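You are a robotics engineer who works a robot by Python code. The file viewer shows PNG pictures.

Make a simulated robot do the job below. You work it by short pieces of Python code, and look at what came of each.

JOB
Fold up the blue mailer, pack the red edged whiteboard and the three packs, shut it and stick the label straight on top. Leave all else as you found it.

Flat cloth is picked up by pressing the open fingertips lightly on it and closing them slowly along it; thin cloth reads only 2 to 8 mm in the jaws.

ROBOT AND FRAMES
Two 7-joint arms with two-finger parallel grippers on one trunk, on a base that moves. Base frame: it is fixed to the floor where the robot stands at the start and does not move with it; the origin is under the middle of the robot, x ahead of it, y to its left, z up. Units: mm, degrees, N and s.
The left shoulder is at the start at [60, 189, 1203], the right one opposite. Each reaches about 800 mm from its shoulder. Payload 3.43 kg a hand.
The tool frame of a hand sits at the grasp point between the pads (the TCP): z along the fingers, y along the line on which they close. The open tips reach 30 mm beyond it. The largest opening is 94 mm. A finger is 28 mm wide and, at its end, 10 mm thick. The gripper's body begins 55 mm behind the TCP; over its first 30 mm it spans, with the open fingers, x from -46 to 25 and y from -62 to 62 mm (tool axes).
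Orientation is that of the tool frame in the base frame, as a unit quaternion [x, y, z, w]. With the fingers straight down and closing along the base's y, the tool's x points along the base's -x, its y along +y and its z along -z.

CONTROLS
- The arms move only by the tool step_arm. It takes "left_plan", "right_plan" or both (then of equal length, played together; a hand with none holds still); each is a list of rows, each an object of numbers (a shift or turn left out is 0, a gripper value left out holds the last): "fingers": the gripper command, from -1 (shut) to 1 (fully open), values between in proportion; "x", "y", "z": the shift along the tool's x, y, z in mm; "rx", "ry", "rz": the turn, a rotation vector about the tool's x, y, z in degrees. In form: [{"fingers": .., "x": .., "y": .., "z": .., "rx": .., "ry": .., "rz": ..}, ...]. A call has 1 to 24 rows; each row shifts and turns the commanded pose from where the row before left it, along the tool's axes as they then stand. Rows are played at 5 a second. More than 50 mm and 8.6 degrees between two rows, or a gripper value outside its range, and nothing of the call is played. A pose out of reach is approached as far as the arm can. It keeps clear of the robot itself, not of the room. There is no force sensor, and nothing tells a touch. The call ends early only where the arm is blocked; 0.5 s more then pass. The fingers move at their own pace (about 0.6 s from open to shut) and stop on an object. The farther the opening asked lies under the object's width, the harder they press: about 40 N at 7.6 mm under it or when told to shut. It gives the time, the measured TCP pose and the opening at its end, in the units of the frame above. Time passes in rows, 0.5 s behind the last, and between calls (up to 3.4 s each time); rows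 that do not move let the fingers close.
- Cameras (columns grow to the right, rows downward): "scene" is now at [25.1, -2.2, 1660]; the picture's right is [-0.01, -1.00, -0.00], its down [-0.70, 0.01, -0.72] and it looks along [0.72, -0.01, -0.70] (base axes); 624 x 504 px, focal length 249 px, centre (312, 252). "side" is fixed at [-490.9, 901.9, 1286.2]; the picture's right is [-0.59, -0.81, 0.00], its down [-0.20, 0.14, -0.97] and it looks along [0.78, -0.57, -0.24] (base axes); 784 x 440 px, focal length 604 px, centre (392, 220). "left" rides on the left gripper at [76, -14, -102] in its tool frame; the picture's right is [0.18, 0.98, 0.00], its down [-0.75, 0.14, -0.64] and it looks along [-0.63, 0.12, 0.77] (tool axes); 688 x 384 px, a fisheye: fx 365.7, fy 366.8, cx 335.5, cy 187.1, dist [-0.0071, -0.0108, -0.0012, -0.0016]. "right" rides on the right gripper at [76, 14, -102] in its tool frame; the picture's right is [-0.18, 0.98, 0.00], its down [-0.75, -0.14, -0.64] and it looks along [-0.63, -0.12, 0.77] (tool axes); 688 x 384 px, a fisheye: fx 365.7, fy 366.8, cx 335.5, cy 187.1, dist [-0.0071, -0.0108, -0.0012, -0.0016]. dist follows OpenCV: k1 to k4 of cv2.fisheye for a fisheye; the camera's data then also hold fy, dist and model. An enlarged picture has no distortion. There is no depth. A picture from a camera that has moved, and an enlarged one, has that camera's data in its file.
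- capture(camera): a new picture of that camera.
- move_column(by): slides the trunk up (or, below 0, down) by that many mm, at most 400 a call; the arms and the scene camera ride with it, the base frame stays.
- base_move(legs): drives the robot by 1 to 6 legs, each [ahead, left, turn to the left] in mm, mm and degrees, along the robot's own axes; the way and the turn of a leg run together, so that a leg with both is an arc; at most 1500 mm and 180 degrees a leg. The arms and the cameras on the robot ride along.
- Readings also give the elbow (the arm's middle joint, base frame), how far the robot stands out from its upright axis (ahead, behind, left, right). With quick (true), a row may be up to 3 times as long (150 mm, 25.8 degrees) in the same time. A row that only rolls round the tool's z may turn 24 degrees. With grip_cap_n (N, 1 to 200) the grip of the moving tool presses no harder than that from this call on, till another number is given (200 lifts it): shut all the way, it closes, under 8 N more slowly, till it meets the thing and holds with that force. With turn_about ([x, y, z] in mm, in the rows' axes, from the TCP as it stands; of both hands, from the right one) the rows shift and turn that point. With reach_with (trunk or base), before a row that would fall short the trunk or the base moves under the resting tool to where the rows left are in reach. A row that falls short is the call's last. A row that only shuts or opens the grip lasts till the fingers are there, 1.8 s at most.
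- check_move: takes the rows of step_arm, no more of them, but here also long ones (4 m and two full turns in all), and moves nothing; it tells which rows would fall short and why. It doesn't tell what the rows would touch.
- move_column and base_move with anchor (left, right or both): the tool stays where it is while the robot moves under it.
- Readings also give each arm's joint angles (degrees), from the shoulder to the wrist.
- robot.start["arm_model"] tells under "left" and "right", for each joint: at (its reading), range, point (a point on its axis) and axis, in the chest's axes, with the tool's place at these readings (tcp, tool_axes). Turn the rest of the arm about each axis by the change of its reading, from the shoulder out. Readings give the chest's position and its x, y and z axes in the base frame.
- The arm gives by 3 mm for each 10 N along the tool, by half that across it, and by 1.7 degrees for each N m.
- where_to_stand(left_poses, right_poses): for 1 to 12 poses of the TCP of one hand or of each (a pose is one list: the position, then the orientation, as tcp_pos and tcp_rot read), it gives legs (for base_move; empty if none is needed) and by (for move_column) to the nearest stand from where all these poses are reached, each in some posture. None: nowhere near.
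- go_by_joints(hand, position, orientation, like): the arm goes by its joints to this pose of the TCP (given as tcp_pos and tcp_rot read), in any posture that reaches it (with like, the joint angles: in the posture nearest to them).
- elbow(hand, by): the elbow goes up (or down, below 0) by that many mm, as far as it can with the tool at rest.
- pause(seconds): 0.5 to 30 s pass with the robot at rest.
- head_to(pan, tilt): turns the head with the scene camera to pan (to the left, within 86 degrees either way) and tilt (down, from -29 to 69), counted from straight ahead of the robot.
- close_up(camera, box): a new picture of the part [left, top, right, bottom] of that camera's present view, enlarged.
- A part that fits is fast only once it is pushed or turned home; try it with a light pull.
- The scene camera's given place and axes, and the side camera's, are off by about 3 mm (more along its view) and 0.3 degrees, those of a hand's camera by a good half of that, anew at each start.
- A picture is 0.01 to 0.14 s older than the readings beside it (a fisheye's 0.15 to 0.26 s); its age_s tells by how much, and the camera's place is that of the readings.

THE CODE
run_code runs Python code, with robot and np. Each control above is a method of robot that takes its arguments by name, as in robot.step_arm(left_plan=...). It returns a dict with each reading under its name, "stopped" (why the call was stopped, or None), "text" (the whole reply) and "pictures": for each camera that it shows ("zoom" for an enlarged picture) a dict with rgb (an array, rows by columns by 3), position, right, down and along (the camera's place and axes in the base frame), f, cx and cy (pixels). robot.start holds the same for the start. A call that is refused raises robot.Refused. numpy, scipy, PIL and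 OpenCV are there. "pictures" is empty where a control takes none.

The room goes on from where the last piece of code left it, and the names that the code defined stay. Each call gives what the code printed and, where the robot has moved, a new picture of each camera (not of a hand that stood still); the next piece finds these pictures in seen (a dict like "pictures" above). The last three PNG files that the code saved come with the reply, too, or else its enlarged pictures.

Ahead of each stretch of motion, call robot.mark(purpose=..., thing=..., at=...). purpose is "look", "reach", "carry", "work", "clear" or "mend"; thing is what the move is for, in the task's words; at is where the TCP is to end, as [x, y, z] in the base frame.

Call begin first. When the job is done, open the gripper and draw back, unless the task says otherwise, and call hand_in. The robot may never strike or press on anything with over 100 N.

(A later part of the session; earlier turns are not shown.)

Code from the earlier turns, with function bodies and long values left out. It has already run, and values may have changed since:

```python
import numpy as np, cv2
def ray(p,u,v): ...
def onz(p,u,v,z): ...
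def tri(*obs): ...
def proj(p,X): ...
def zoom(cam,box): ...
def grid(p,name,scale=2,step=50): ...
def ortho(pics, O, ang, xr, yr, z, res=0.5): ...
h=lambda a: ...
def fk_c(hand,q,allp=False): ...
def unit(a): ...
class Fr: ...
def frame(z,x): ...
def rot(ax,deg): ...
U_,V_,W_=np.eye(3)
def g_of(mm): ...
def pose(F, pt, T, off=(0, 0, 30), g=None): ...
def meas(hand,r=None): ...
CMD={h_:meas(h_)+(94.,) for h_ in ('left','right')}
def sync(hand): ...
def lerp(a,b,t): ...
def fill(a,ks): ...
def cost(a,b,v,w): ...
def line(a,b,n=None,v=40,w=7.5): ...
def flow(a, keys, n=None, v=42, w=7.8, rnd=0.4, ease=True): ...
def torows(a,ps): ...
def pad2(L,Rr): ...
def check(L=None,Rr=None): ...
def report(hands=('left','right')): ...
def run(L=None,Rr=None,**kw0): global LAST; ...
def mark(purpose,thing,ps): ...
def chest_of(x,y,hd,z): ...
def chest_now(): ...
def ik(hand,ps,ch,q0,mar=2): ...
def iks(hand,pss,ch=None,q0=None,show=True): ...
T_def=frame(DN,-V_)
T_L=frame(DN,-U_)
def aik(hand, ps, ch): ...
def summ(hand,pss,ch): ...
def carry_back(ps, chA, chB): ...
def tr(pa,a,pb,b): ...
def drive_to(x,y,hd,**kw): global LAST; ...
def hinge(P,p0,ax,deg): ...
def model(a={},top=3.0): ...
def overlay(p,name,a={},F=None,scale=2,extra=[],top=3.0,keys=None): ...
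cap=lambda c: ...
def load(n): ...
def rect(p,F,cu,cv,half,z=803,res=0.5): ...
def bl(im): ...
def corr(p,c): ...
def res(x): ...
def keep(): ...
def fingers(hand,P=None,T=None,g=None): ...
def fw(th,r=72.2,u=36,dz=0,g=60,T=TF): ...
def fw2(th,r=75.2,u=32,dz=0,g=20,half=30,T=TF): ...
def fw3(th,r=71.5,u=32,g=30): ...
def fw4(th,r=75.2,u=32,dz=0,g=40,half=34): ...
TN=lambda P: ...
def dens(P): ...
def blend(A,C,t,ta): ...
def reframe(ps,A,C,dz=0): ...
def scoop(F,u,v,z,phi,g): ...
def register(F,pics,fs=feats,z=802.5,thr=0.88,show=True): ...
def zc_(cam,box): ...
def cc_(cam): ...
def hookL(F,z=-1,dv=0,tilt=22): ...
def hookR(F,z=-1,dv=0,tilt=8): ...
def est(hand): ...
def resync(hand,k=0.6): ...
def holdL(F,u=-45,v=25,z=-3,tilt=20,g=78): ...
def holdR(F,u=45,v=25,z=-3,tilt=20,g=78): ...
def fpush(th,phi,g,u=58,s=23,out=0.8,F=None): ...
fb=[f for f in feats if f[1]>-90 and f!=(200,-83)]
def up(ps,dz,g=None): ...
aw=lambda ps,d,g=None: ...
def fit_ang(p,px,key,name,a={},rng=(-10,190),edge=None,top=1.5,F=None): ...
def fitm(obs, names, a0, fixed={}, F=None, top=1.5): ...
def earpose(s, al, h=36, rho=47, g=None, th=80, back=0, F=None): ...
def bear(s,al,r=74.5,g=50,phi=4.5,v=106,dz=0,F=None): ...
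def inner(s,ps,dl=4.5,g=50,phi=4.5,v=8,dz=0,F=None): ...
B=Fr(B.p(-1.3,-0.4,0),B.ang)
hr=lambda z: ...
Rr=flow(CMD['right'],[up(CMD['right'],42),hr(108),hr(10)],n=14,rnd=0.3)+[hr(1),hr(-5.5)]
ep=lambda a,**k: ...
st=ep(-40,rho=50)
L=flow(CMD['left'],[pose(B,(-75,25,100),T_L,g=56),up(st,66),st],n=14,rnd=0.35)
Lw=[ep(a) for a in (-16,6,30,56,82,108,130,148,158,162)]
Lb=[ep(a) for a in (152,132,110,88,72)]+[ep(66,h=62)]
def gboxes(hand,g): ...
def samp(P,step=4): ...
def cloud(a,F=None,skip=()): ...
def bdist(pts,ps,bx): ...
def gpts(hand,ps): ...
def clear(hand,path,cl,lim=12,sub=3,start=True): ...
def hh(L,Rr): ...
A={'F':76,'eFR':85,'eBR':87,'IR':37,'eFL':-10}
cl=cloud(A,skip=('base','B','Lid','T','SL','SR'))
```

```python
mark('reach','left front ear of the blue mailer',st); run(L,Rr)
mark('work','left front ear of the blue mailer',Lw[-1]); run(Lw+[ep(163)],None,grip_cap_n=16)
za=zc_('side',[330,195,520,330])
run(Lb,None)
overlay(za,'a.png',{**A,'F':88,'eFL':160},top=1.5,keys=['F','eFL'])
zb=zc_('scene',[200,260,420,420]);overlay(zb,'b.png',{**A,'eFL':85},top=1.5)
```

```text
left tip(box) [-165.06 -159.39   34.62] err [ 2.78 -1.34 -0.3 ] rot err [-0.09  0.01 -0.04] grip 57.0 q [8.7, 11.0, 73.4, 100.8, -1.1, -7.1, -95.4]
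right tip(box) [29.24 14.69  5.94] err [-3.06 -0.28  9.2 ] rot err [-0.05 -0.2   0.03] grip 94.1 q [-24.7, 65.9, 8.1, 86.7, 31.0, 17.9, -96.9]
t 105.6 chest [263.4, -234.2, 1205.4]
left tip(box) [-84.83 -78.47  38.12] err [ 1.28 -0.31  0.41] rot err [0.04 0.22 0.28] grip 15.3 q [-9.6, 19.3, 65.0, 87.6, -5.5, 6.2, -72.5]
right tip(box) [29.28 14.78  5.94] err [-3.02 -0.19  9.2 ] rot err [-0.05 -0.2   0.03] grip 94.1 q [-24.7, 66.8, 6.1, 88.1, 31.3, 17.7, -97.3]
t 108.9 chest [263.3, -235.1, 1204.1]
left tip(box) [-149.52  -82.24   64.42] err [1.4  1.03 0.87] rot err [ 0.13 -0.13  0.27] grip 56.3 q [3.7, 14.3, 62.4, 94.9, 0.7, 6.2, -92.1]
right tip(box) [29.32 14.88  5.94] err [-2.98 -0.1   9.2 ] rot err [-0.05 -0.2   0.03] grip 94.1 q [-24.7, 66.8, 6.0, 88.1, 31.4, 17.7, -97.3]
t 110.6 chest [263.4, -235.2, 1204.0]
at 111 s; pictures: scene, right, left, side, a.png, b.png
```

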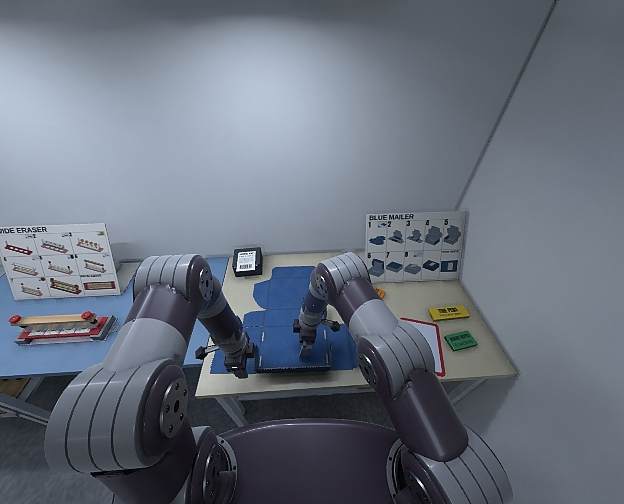

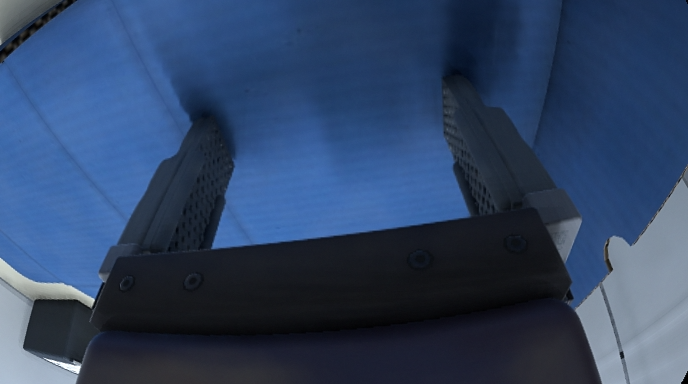

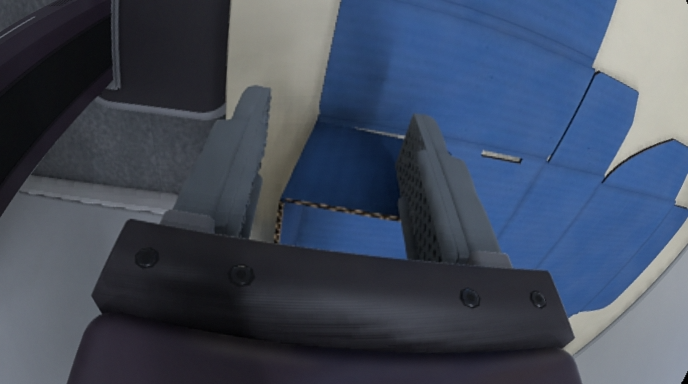

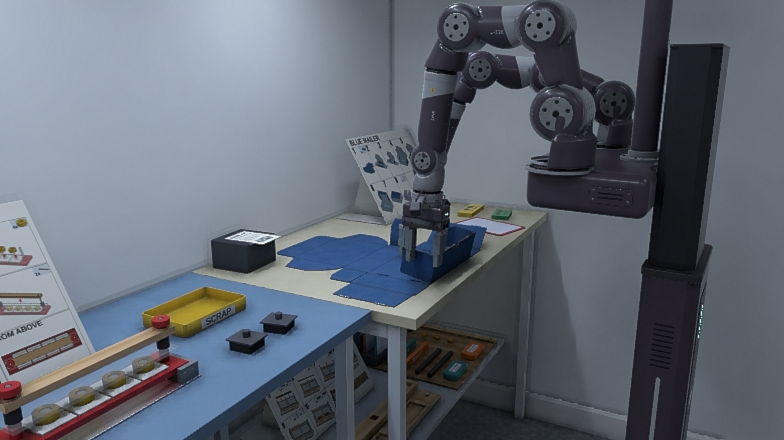

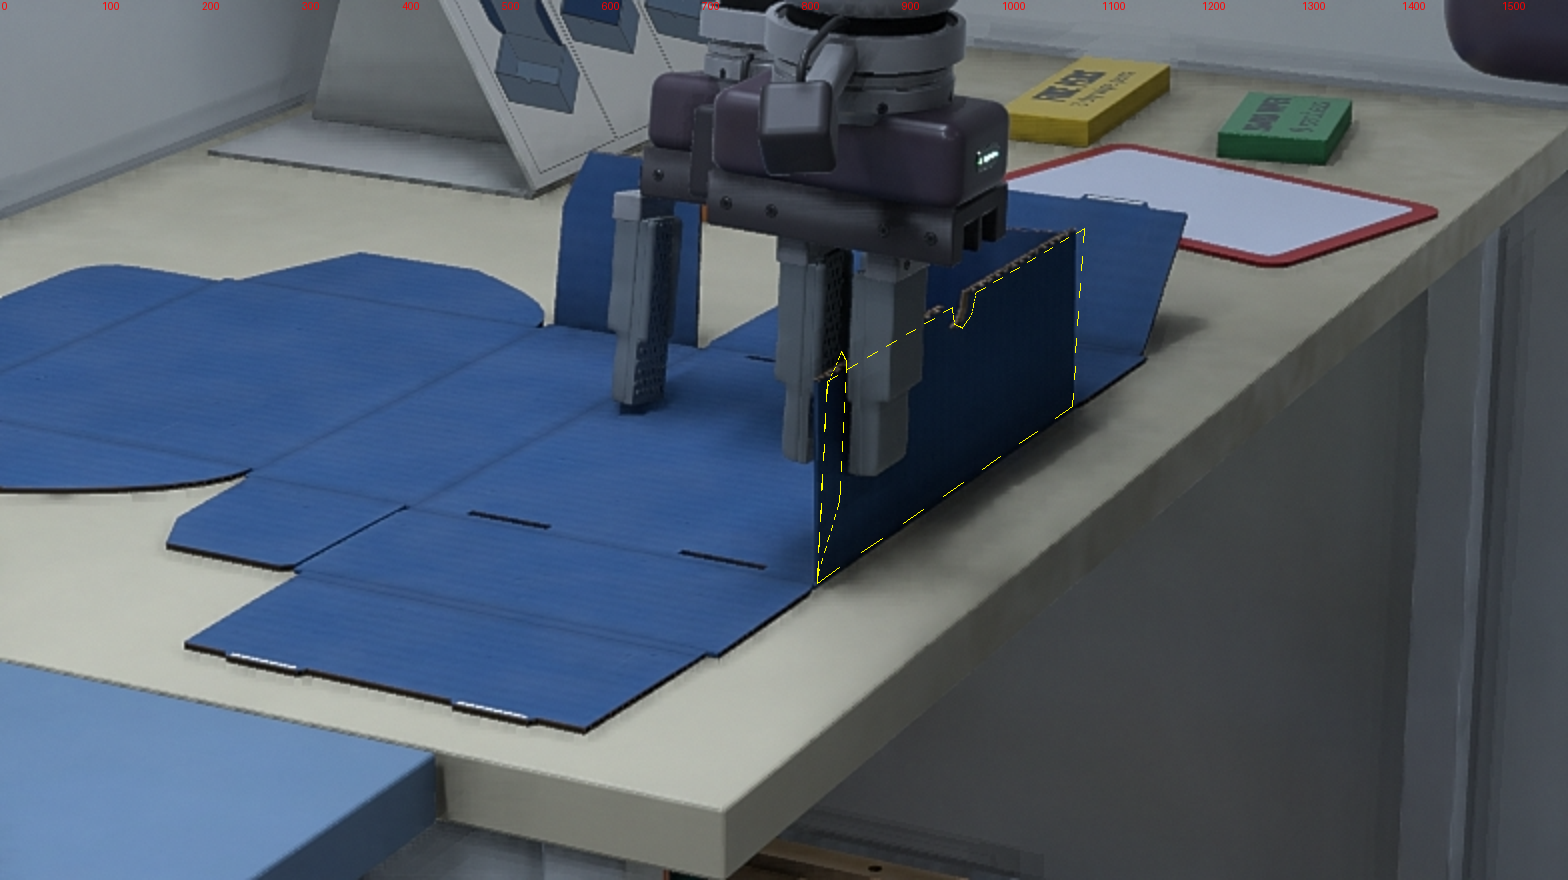

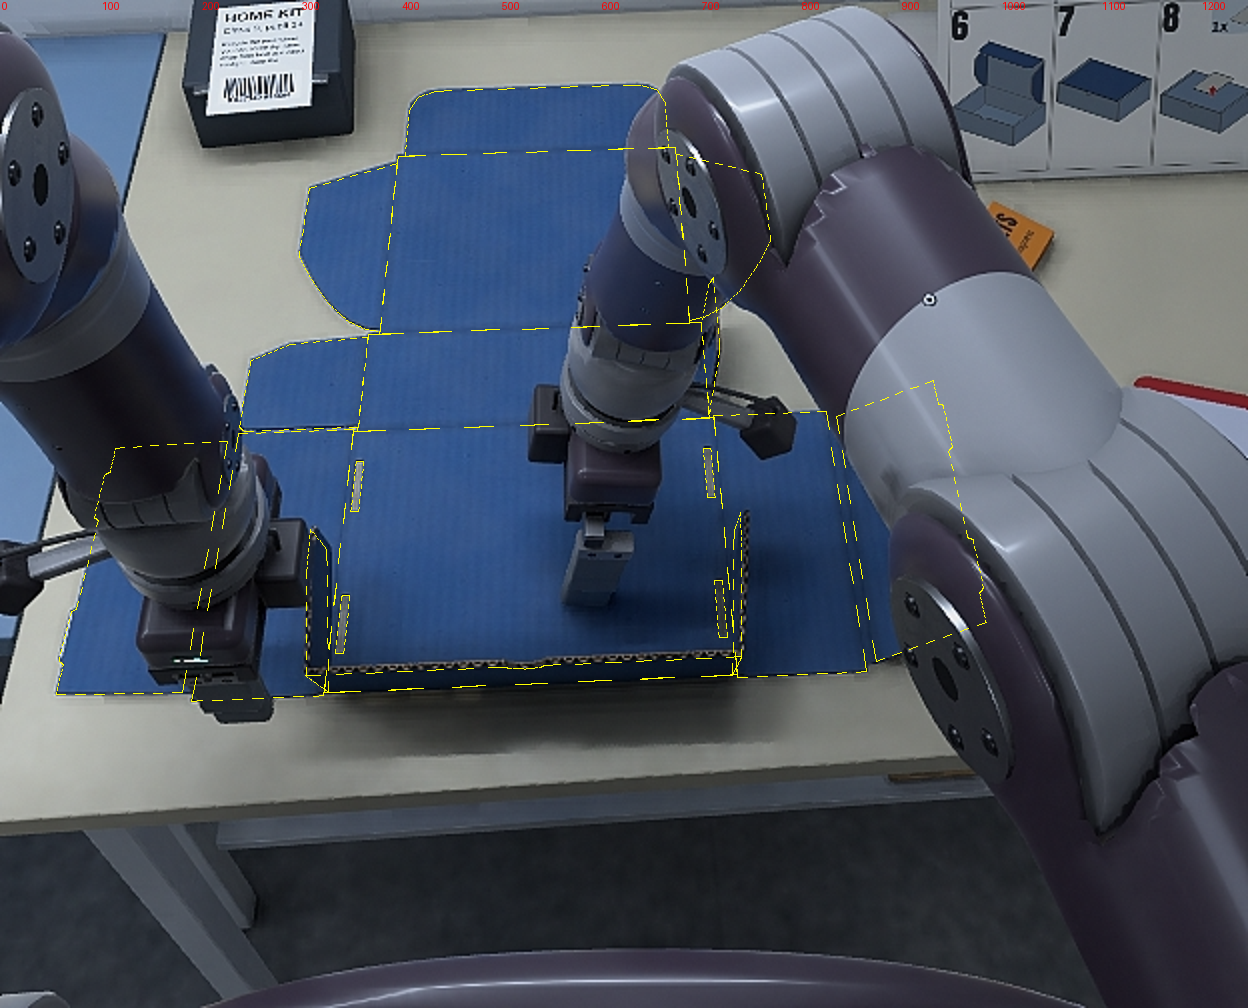

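```python
resync('left',0.6)
A['eFL']=86;cl=cloud(A,skip=('base','B','Lid','T','SL','SR','IL'))
pre=inner(-1,0,dl=-8,dz=6)
L=flow(CMD['left'],[aw(CMD['left'],(-40,8,30)),up(pre,40),pre],v=40)
clear('left',L,cl)
def padgap(hand,z,F=None):
    # picture's pose re-derived from the commanded pose, for drawing
    return overlay(z,'a.png',A,extra=fingers(hand))
if 'every row' in check(L,None):
    mark('reach','left side panel of the blue mailer',pre); run(L,None,grip_cap_n=200); resync('left')
    overlay(zc_('left',[210,20,470,200]),'a.png',A,extra=fingers('left',*CMD['left'][:2]))
    overlay(zc_('side',[300,255,380,310]),'b.png',A,extra=fingers('left',*CMD['left'][:2]))
    print(B.inv(CMD['left'][0]+CMD['left'][1]@np.array([0,25,30])))
```

```text
left read-cmd [1.4  1.03 0.87] cam-cmd [0.82 0.82 0.34]
left near: {}
CHECK: every row is in reach
left tip(box) [-257.74    9.23    7.5 ] err [ 1.31  1.25 -0.97] rot err [-0.03 -0.06 -0.19] grip 50.7 q [21.7, 44.4, 45.6, 69.1, 10.8, 22.7, -29.7]
right tip(box) [29.28 14.95  5.93] err [-3.07 -0.05  9.2 ] rot err [ 0.01 -0.3   0.02] grip 94.1 q [-24.7, 66.7, 6.0, 88.2, 31.2, 17.7, -97.1]
t 114.0 chest [263.5, -234.6, 1204.1]
left read-cmd [ 1.31  1.25 -0.97] cam-cmd [ 1.22  0.45 -1.31]
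[-283.23    8.53    5.81]
at 114 s; pictures: scene, left, side, a.png, b.png
```

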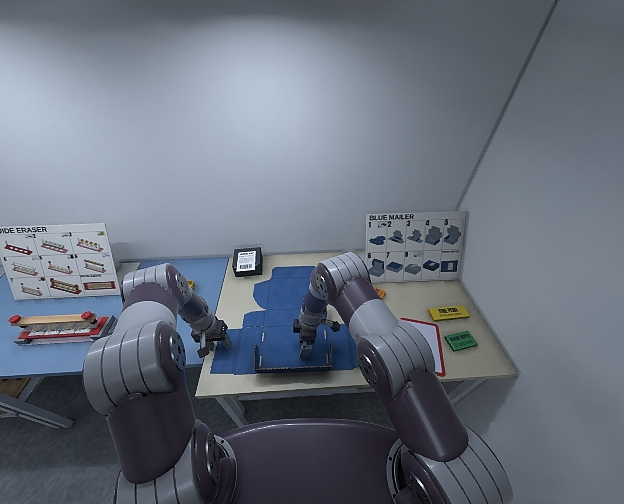

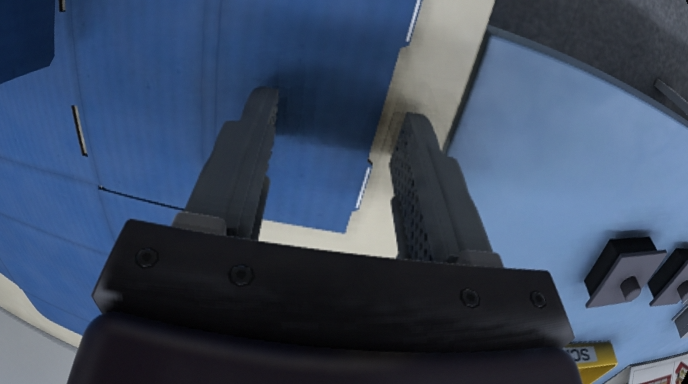

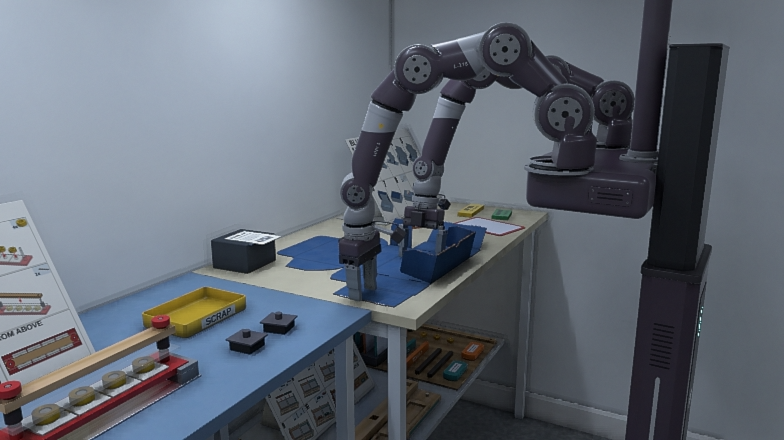

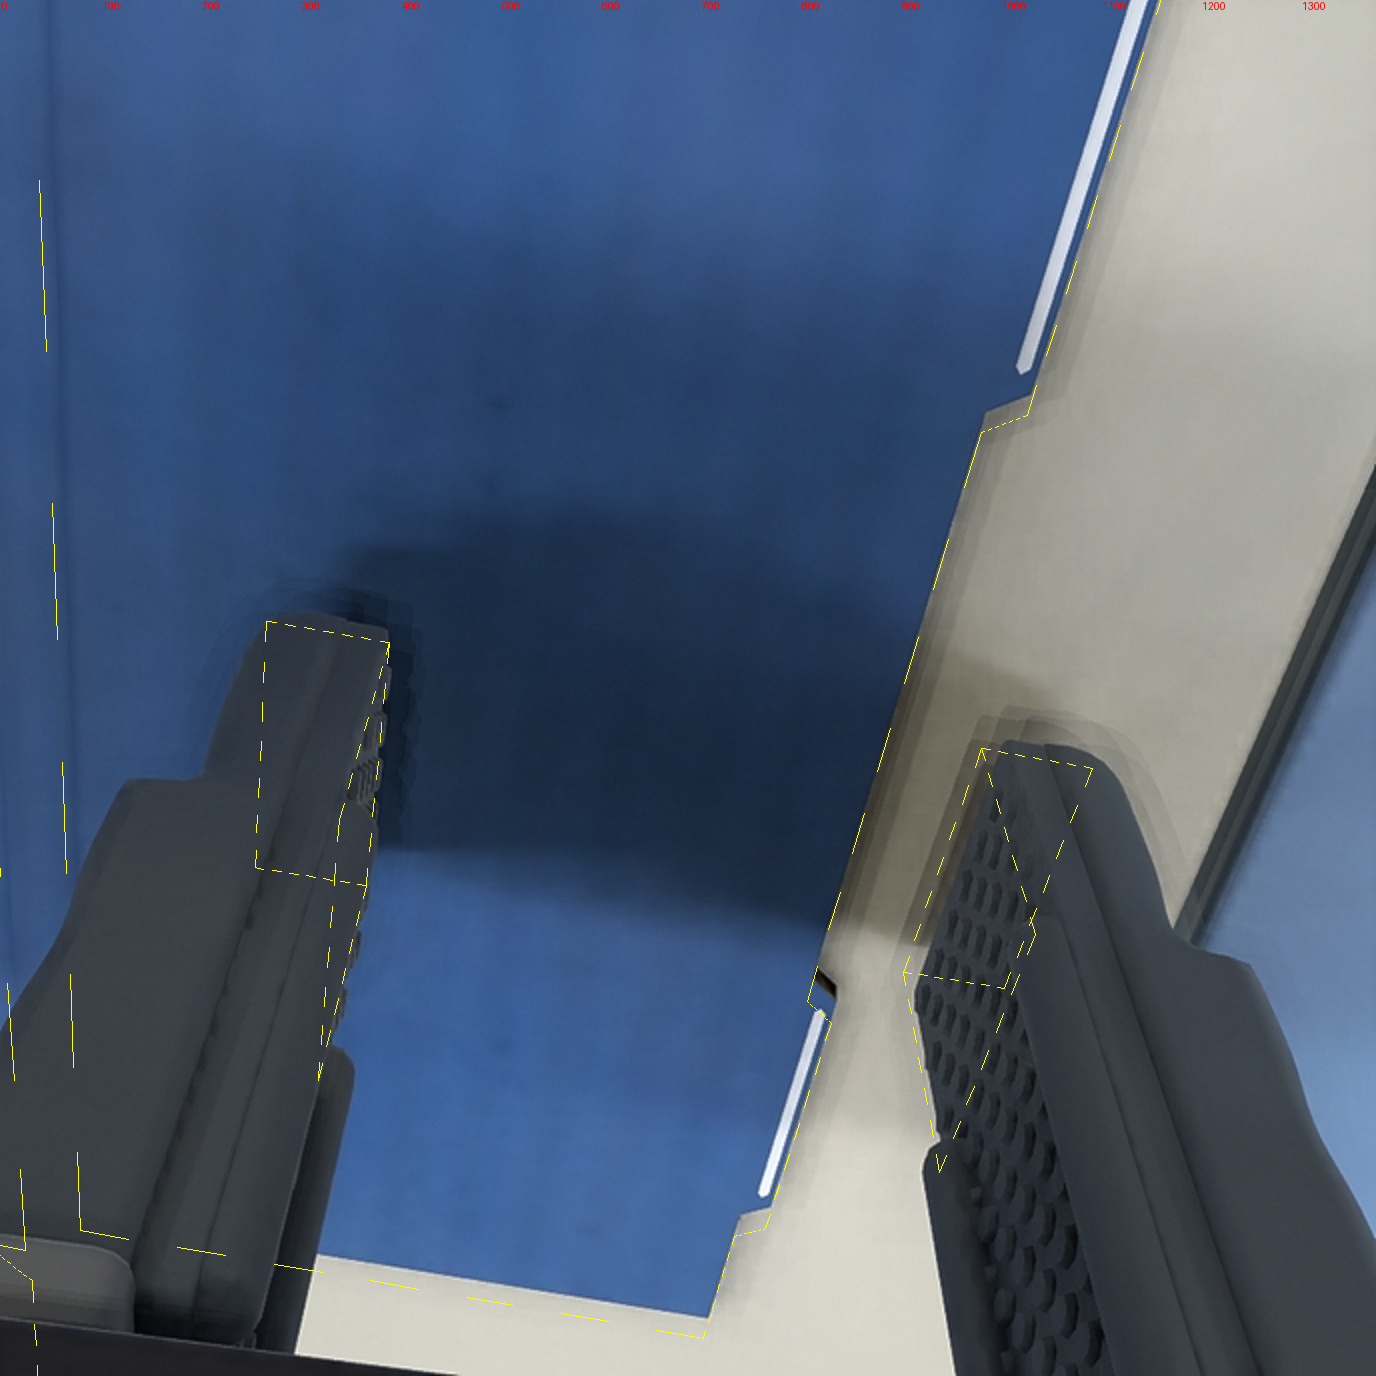

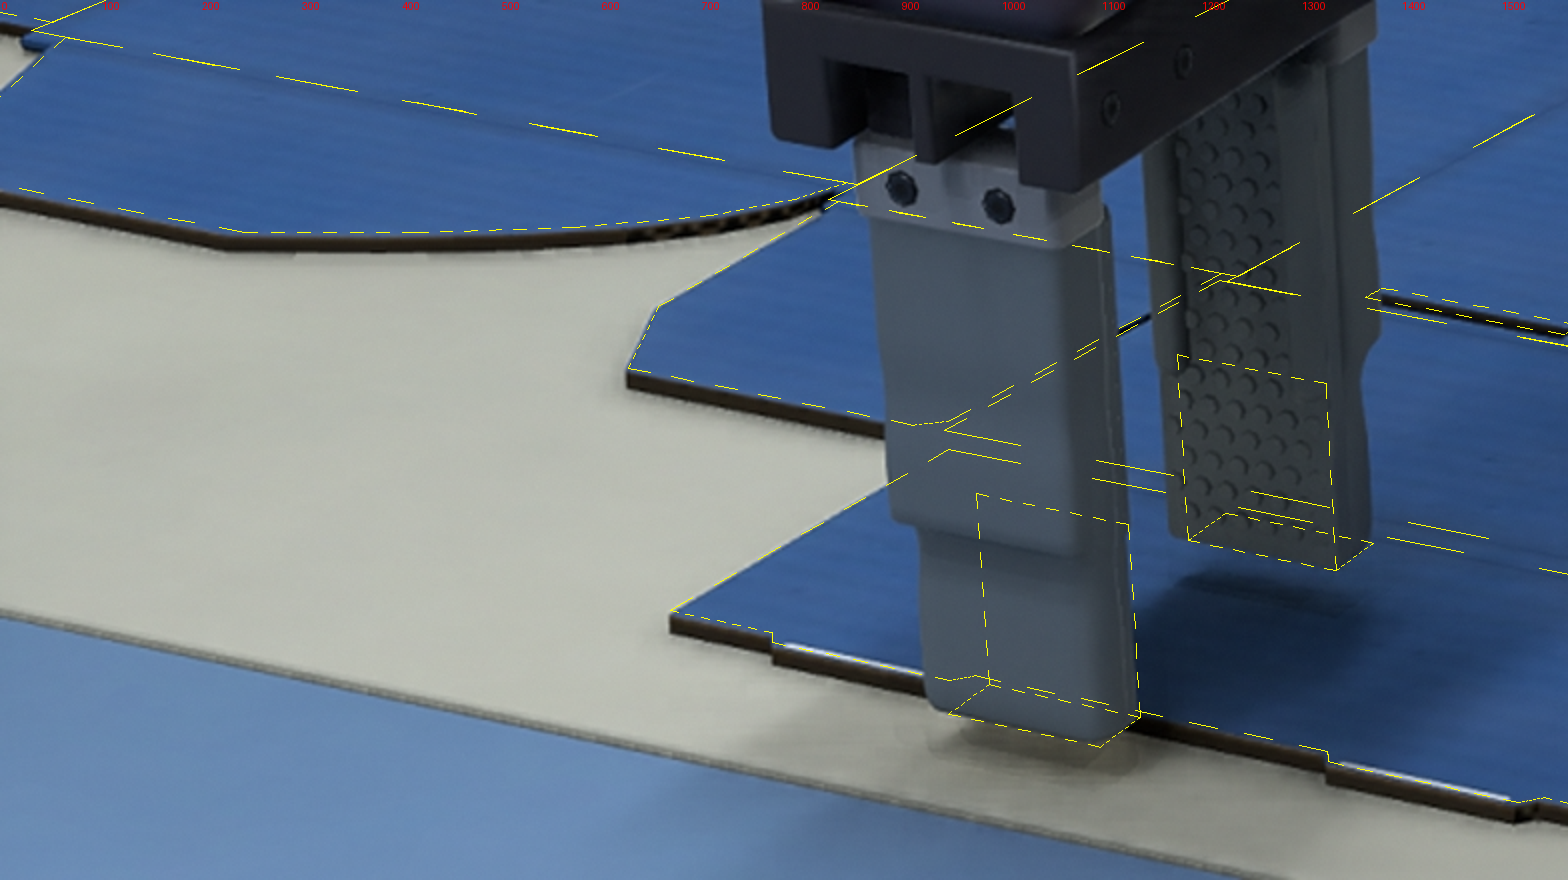

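```python
L=[inner(-1,0,dl=-4,dz=-1),inner(-1,0,dl=-1,dz=-2.4),inner(-1,0,dl=3,dz=-2.4),inner(-1,0,dl=5.5,dz=-2.4),inner(-1,0,dl=5.8,dz=-1.8)]+[inner(-1,a,dl=d) for a,d in [(1,6),(4,6.3),(10,6.3),(19,6.3),(31,6.3),(45,6.3),(60,6.3),(75,6.3),(88,6.3),(98,6.3),(100,6.3),(92,6),(77,5),(61,3),(50,-1),(46,-12)]]
if 'every row' in check(L,None):
    mark('work','left side panel of the blue mailer',L[-1]); run(L,None)
    overlay(zc_('side',[290,215,470,325]),'b.png',{**A,'IL':38},top=1.5)
```

```text
CHECK: every row is in reach
left tip(box) [-237.64    7.38   65.3 ] err [-0.36 -0.66 -1.16] rot err [ 0.08 -0.09 -0.18] grip 50.7 q [18.9, 33.3, 45.4, 77.7, 10.1, 25.3, -26.1]
right tip(box) [31.31 15.37  5.52] err [-1.12  0.38  8.8 ] rot err [-0.02 -0.45  0.03] grip 94.0 q [-24.7, 66.8, 5.9, 88.2, 30.8, 17.7, -96.7]
t 118.5 chest [263.7, -234.8, 1204.1]
at 119 s; pictures: scene, left, side, b.png
```

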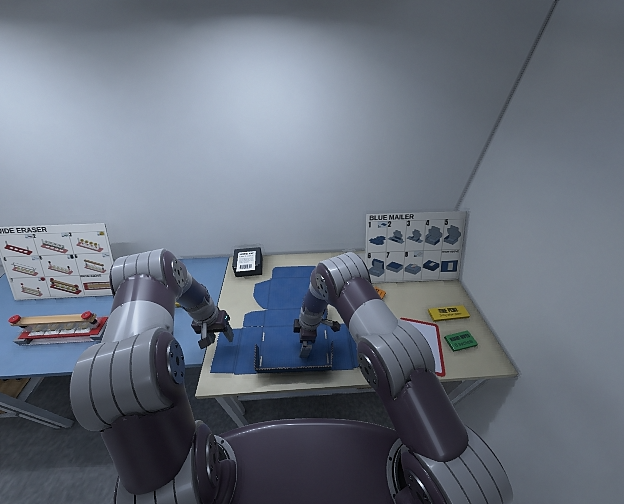

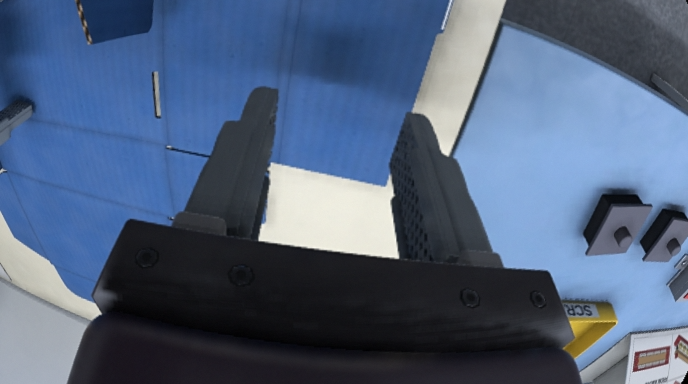

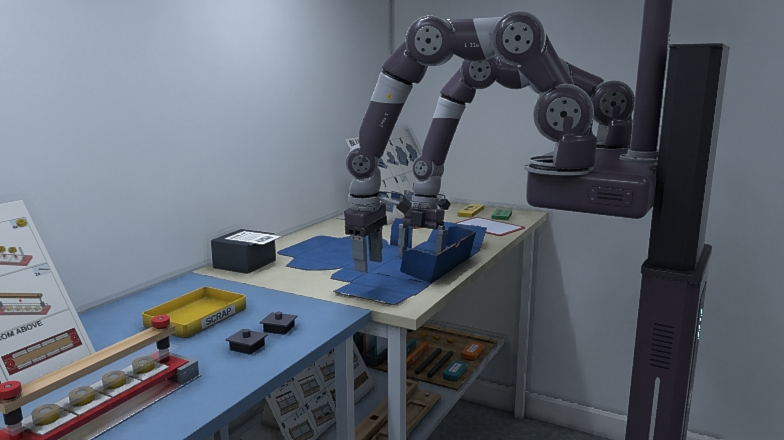

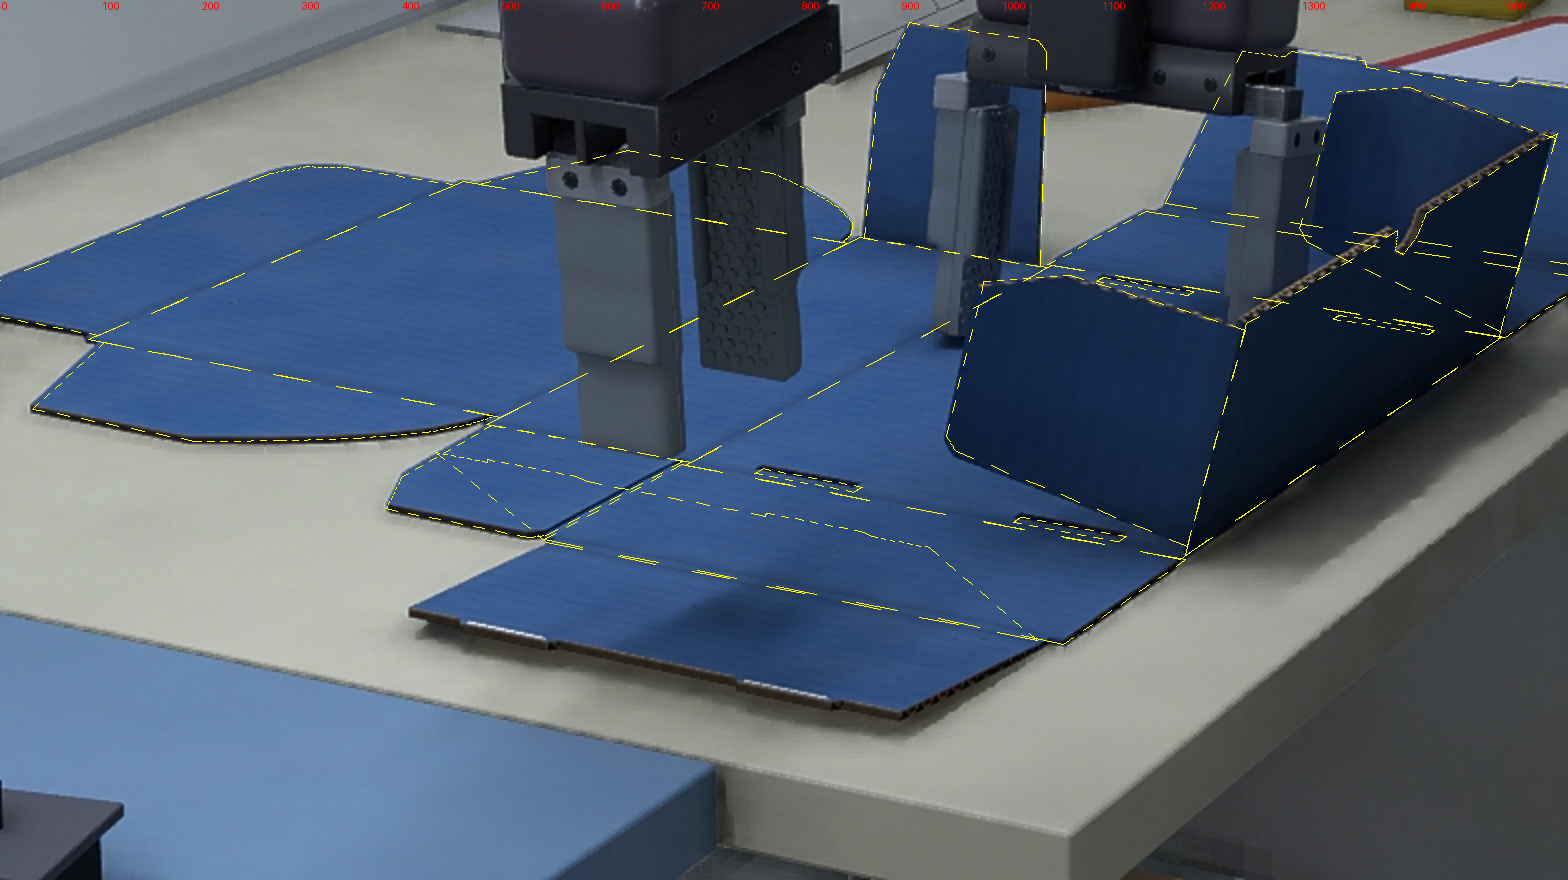

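```python
zb=zc_('side',[290,215,470,325])
fL=[f for f in fb if f[0]>-200 and f[0]<150 and f!=(114,-44)]
B=register(B,[zc_('side',[275,205,505,330]),zc_('scene',[200,240,420,420])],fL)
fitm([(zb,(411,611),'IL',10),(zb,(902,715),'IL',1)],['IL'],[5],A)
def ramp(s,ps,phi,dep,dl,g=50,v=8,F=None):
    F=F or B;a=np.radians(ps);e=lambda x:np.array([s*np.cos(x),0,np.sin(x)]);n=np.array([s*np.sin(a),0,-np.cos(a)]);H=np.array([s*196.5,v,1.5])+6.5*e(a/2);T=rot(V_,s*phi)@T_def
    if ps+phi<=90: return pose(F,H+(73-dl)*e(a)+1.5*n,T,off=(0,-s*g/2,30-dep),g=g)
    return pose(F,H+(73-dl-dep)*e(a)+1.5*n,T,off=(0,-s*g/2,30),g=g)
r0=ramp(-1,5,14,5,-7)
print(B.inv(r0[0]+r0[1]@np.array([0,25,30])),B.inv(r0[0]+r0[1]@np.array([0,35,30])))
```

```text
shift [ 1.4   1.06 -0.01] [(np.float64(0.0), 6, array([1.9, 0.7])), (np.float64(1.0), 7, array([-0.9, -0.6]))]
{'IL': np.float64(3.9)} [-2.1 -0.2 -1.4  0.1]
[-281.61    8.      2.41] [-291.31    8.     -0.01]
at 119 s; pictures: 201_zoom.png, 202_zoom.png, 203_zoom.png
```

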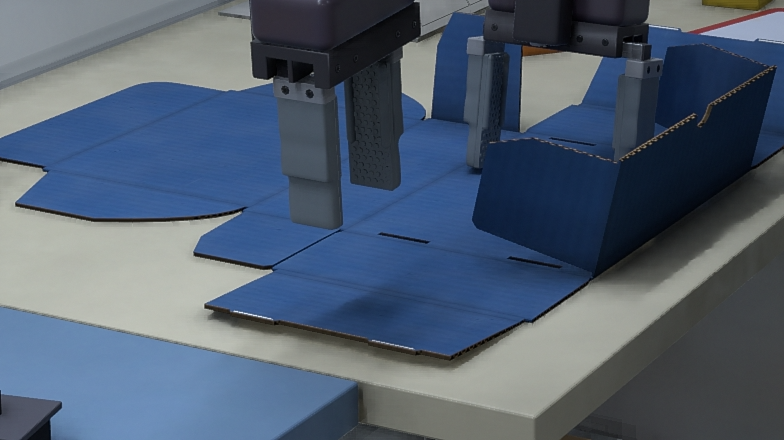

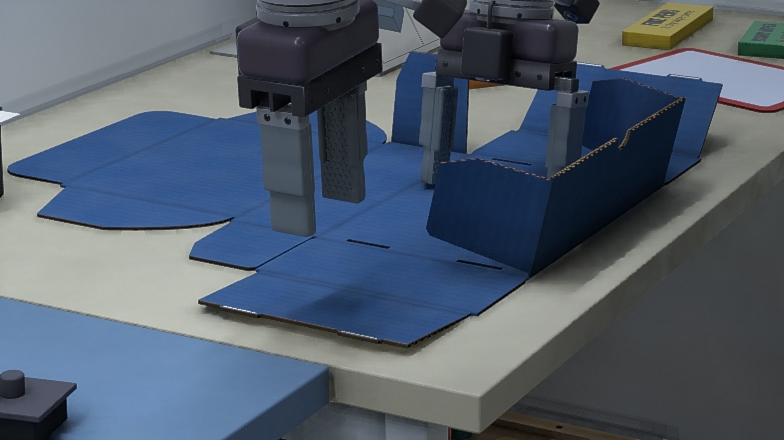

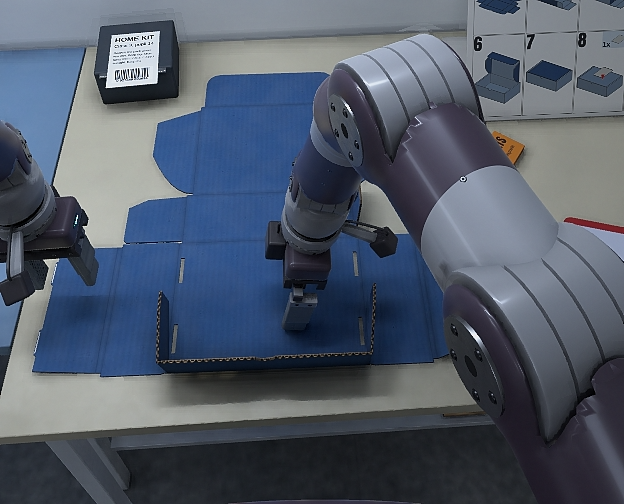

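```python
rp=lambda ps,dl,dep=4.6,phi=8:ramp(-1,ps,phi,dep,dl)
L=flow(CMD['left'],[up(rp(4,-12),35),up(rp(4,-7),3)],v=30)+[up(rp(4,-3),-1.5),up(rp(4,2),-1.5),up(rp(4,5.5),-1.2)]+[rp(a,6) for a in (6,11,19,29,41,54,67)]+[rp(80,3,8),rp(92,2,9),rp(102,2,9),rp(105,2,9)]
Lb=[rp(97,2,9),rp(80,2,8),rp(62,0,6),rp(50,-6,3),rp(46,-16,0)]
if 'every row' in check(L+Lb,None):
    mark('mend','left side panel of the blue mailer',L[-1]); run(L,None)
    za=zc_('side',[290,195,470,325]);run(Lb,None)
    overlay(za,'a.png',{**A,'IL':100},top=1.5,keys=['IL','SL'])
    zb=zc_('side',[290,215,470,325]);overlay(zb,'b.png',{**A,'IL':38},top=1.5,keys=['IL','SL'])
```

```text
CHECK: every row is in reach
left tip(box) [-162.13    7.95   69.76] err [-0.82 -0.   -0.62] rot err [-0.11  0.4   0.09] grip 50.6 q [9.5, 31.1, 46.4, 80.4, 18.4, 24.4, -24.2]
right tip(box) [29.95 14.38  5.53] err [-0.99  0.43  8.8 ] rot err [ 0.01 -0.29 -0.04] grip 94.0 q [-24.7, 66.8, 5.9, 88.2, 30.8, 17.7, -96.7]
t 122.4 chest [263.8, -235.0, 1204.1]
left tip(box) [-240.88    6.87   70.58] err [-0.16 -1.05  0.09] rot err [-0.15  0.18 -0.05] grip 50.6 q [21.0, 33.9, 44.7, 76.5, 15.5, 28.4, -32.8]
right tip(box) [29.95 14.38  5.53] err [-0.99  0.43  8.8 ] rot err [ 0.01 -0.29 -0.04] grip 94.0 q [-24.7, 66.8, 5.9, 88.2, 30.8, 17.7, -96.7]
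t 124.2 chest [264.5, -233.9, 1204.5]
at 124 s; pictures: scene, left, side, a.png, b.png
```

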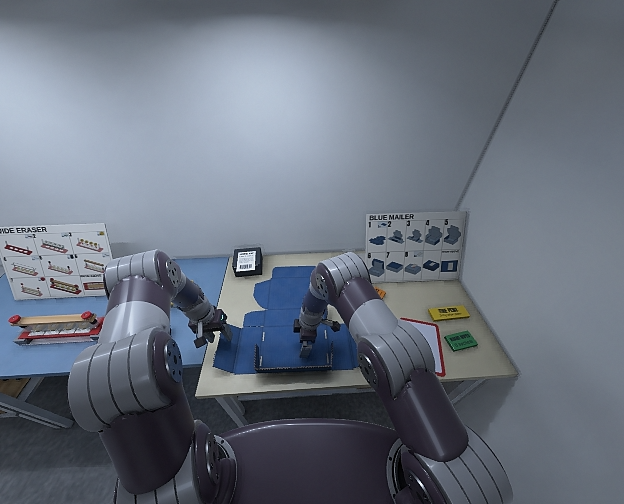

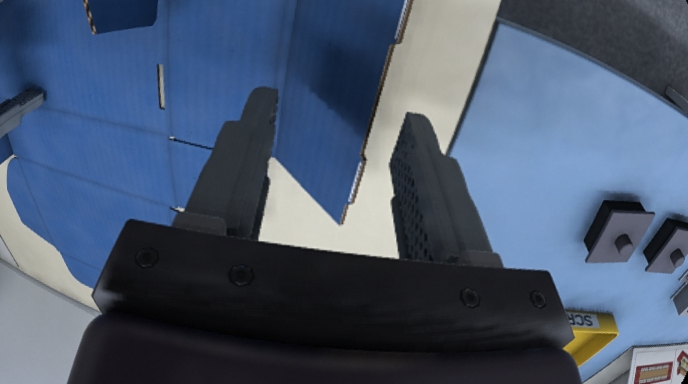

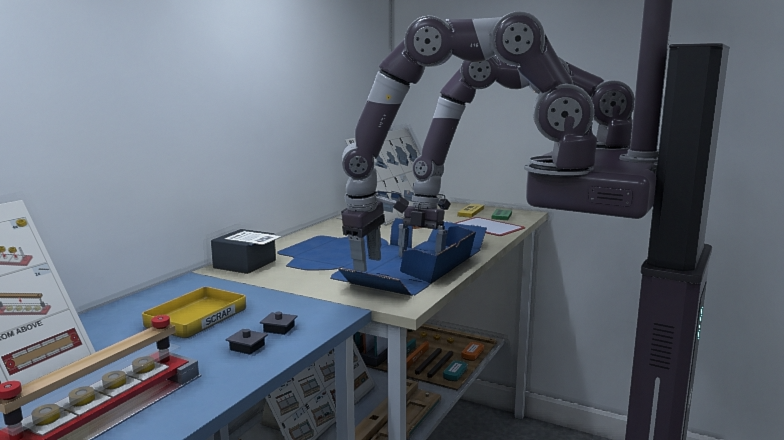

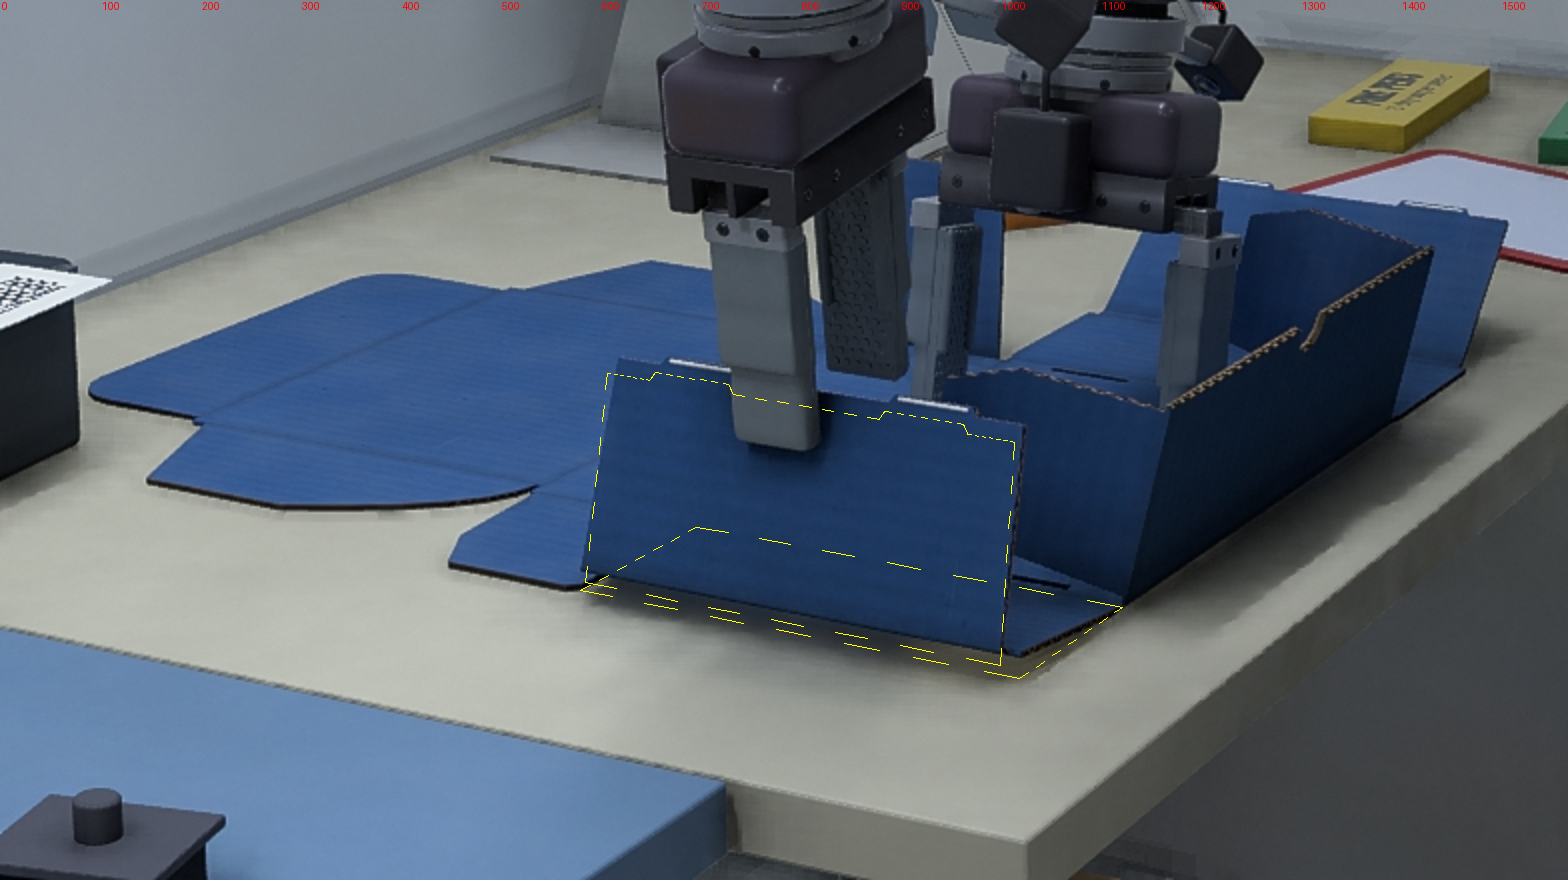

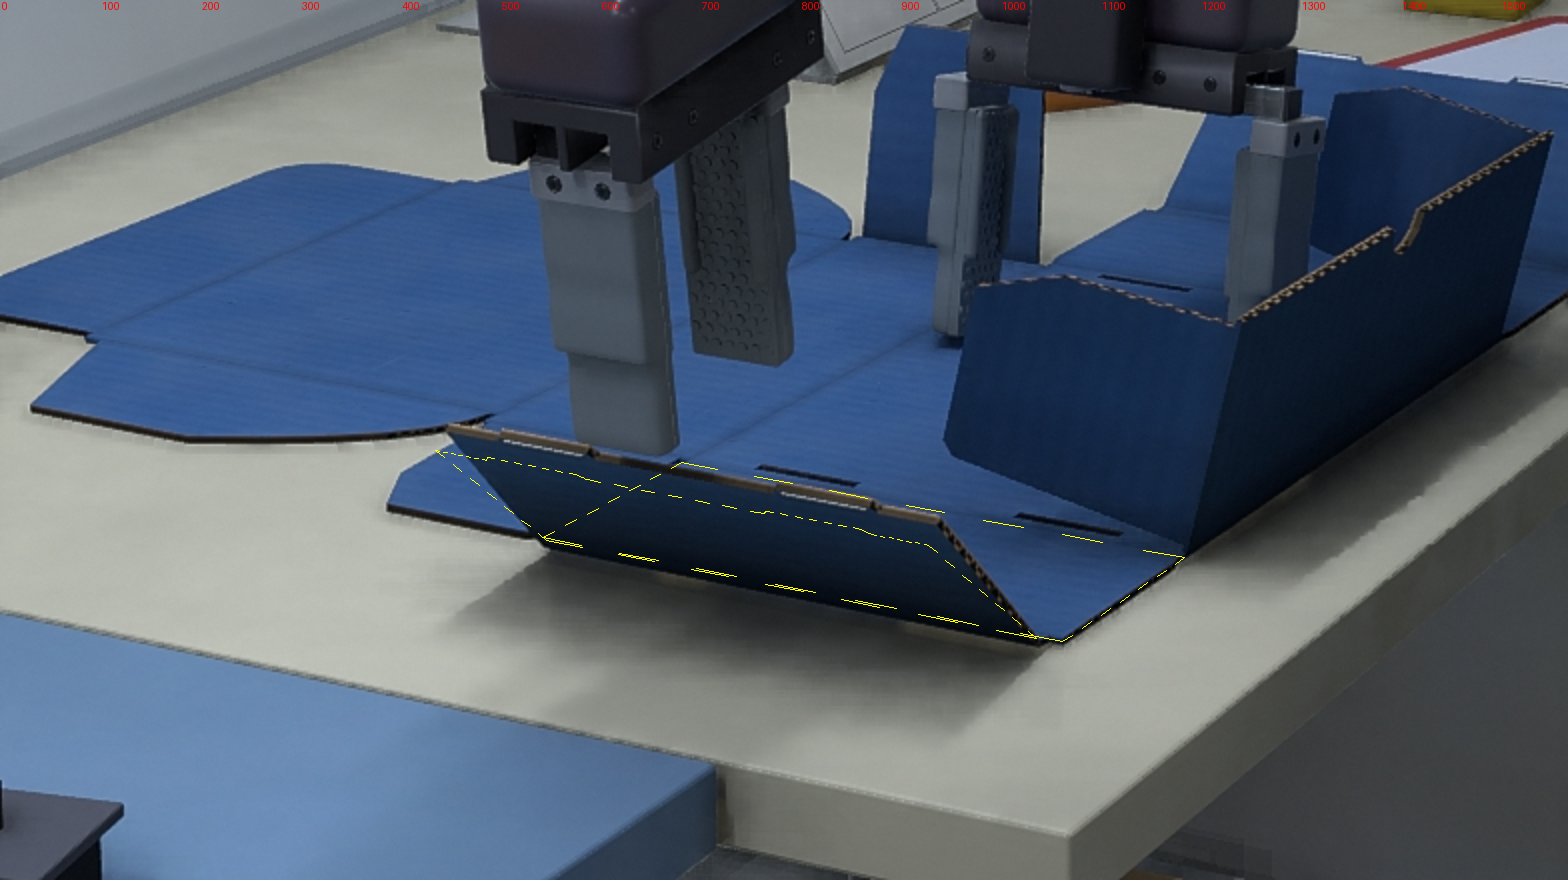

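```python
A['IL']=46;cl=cloud(A,skip=('base','B','Lid','T','SL','SR','eBL','fL','fR'))
pre=bear(-1,0,r=87,dz=6,v=107)
L=flow(CMD['left'],[aw(CMD['left'],(15,85,8)),up(pre,30),pre],v=36)
clear('left',L,cl)
if 'every row' in check(L,None):
    mark('reach','left back ear of the blue mailer',pre); run(L,None); resync('left')
    overlay(zc_('left',[210,20,470,200]),'a.png',A,extra=fingers('left',*CMD['left'][:2]))
    overlay(zc_('side',[300,235,380,290]),'b.png',A,extra=fingers('left',*CMD['left'][:2]))
    print(B.inv(CMD['left'][0]+CMD['left'][1]@np.array([0,25,30])))
```

```text
left near: {('tip+', 'IL'): (7.7, 3)}
CHECK: every row is in reach
left tip(box) [-178.91  105.07    7.88] err [ 0.79 -2.   -0.57] rot err [ 0.15  0.25 -0.06] grip 50.6 q [8.6, 59.3, 32.2, 54.4, 7.4, 34.7, -12.7]
right tip(box) [29.86 14.42  5.53] err [-1.08  0.47  8.8 ] rot err [ 0.01 -0.29 -0.04] grip 94.0 q [-24.7, 66.7, 6.0, 88.3, 30.9, 17.6, -96.8]
t 125.8 chest [264.9, -233.8, 1204.5]
left read-cmd [ 0.79 -2.   -0.57] cam-cmd [ 0.68  0.27 -0.24]
[-204.11  106.52    6.3 ]
at 126 s; pictures: scene, left, side, a.png, b.png
```

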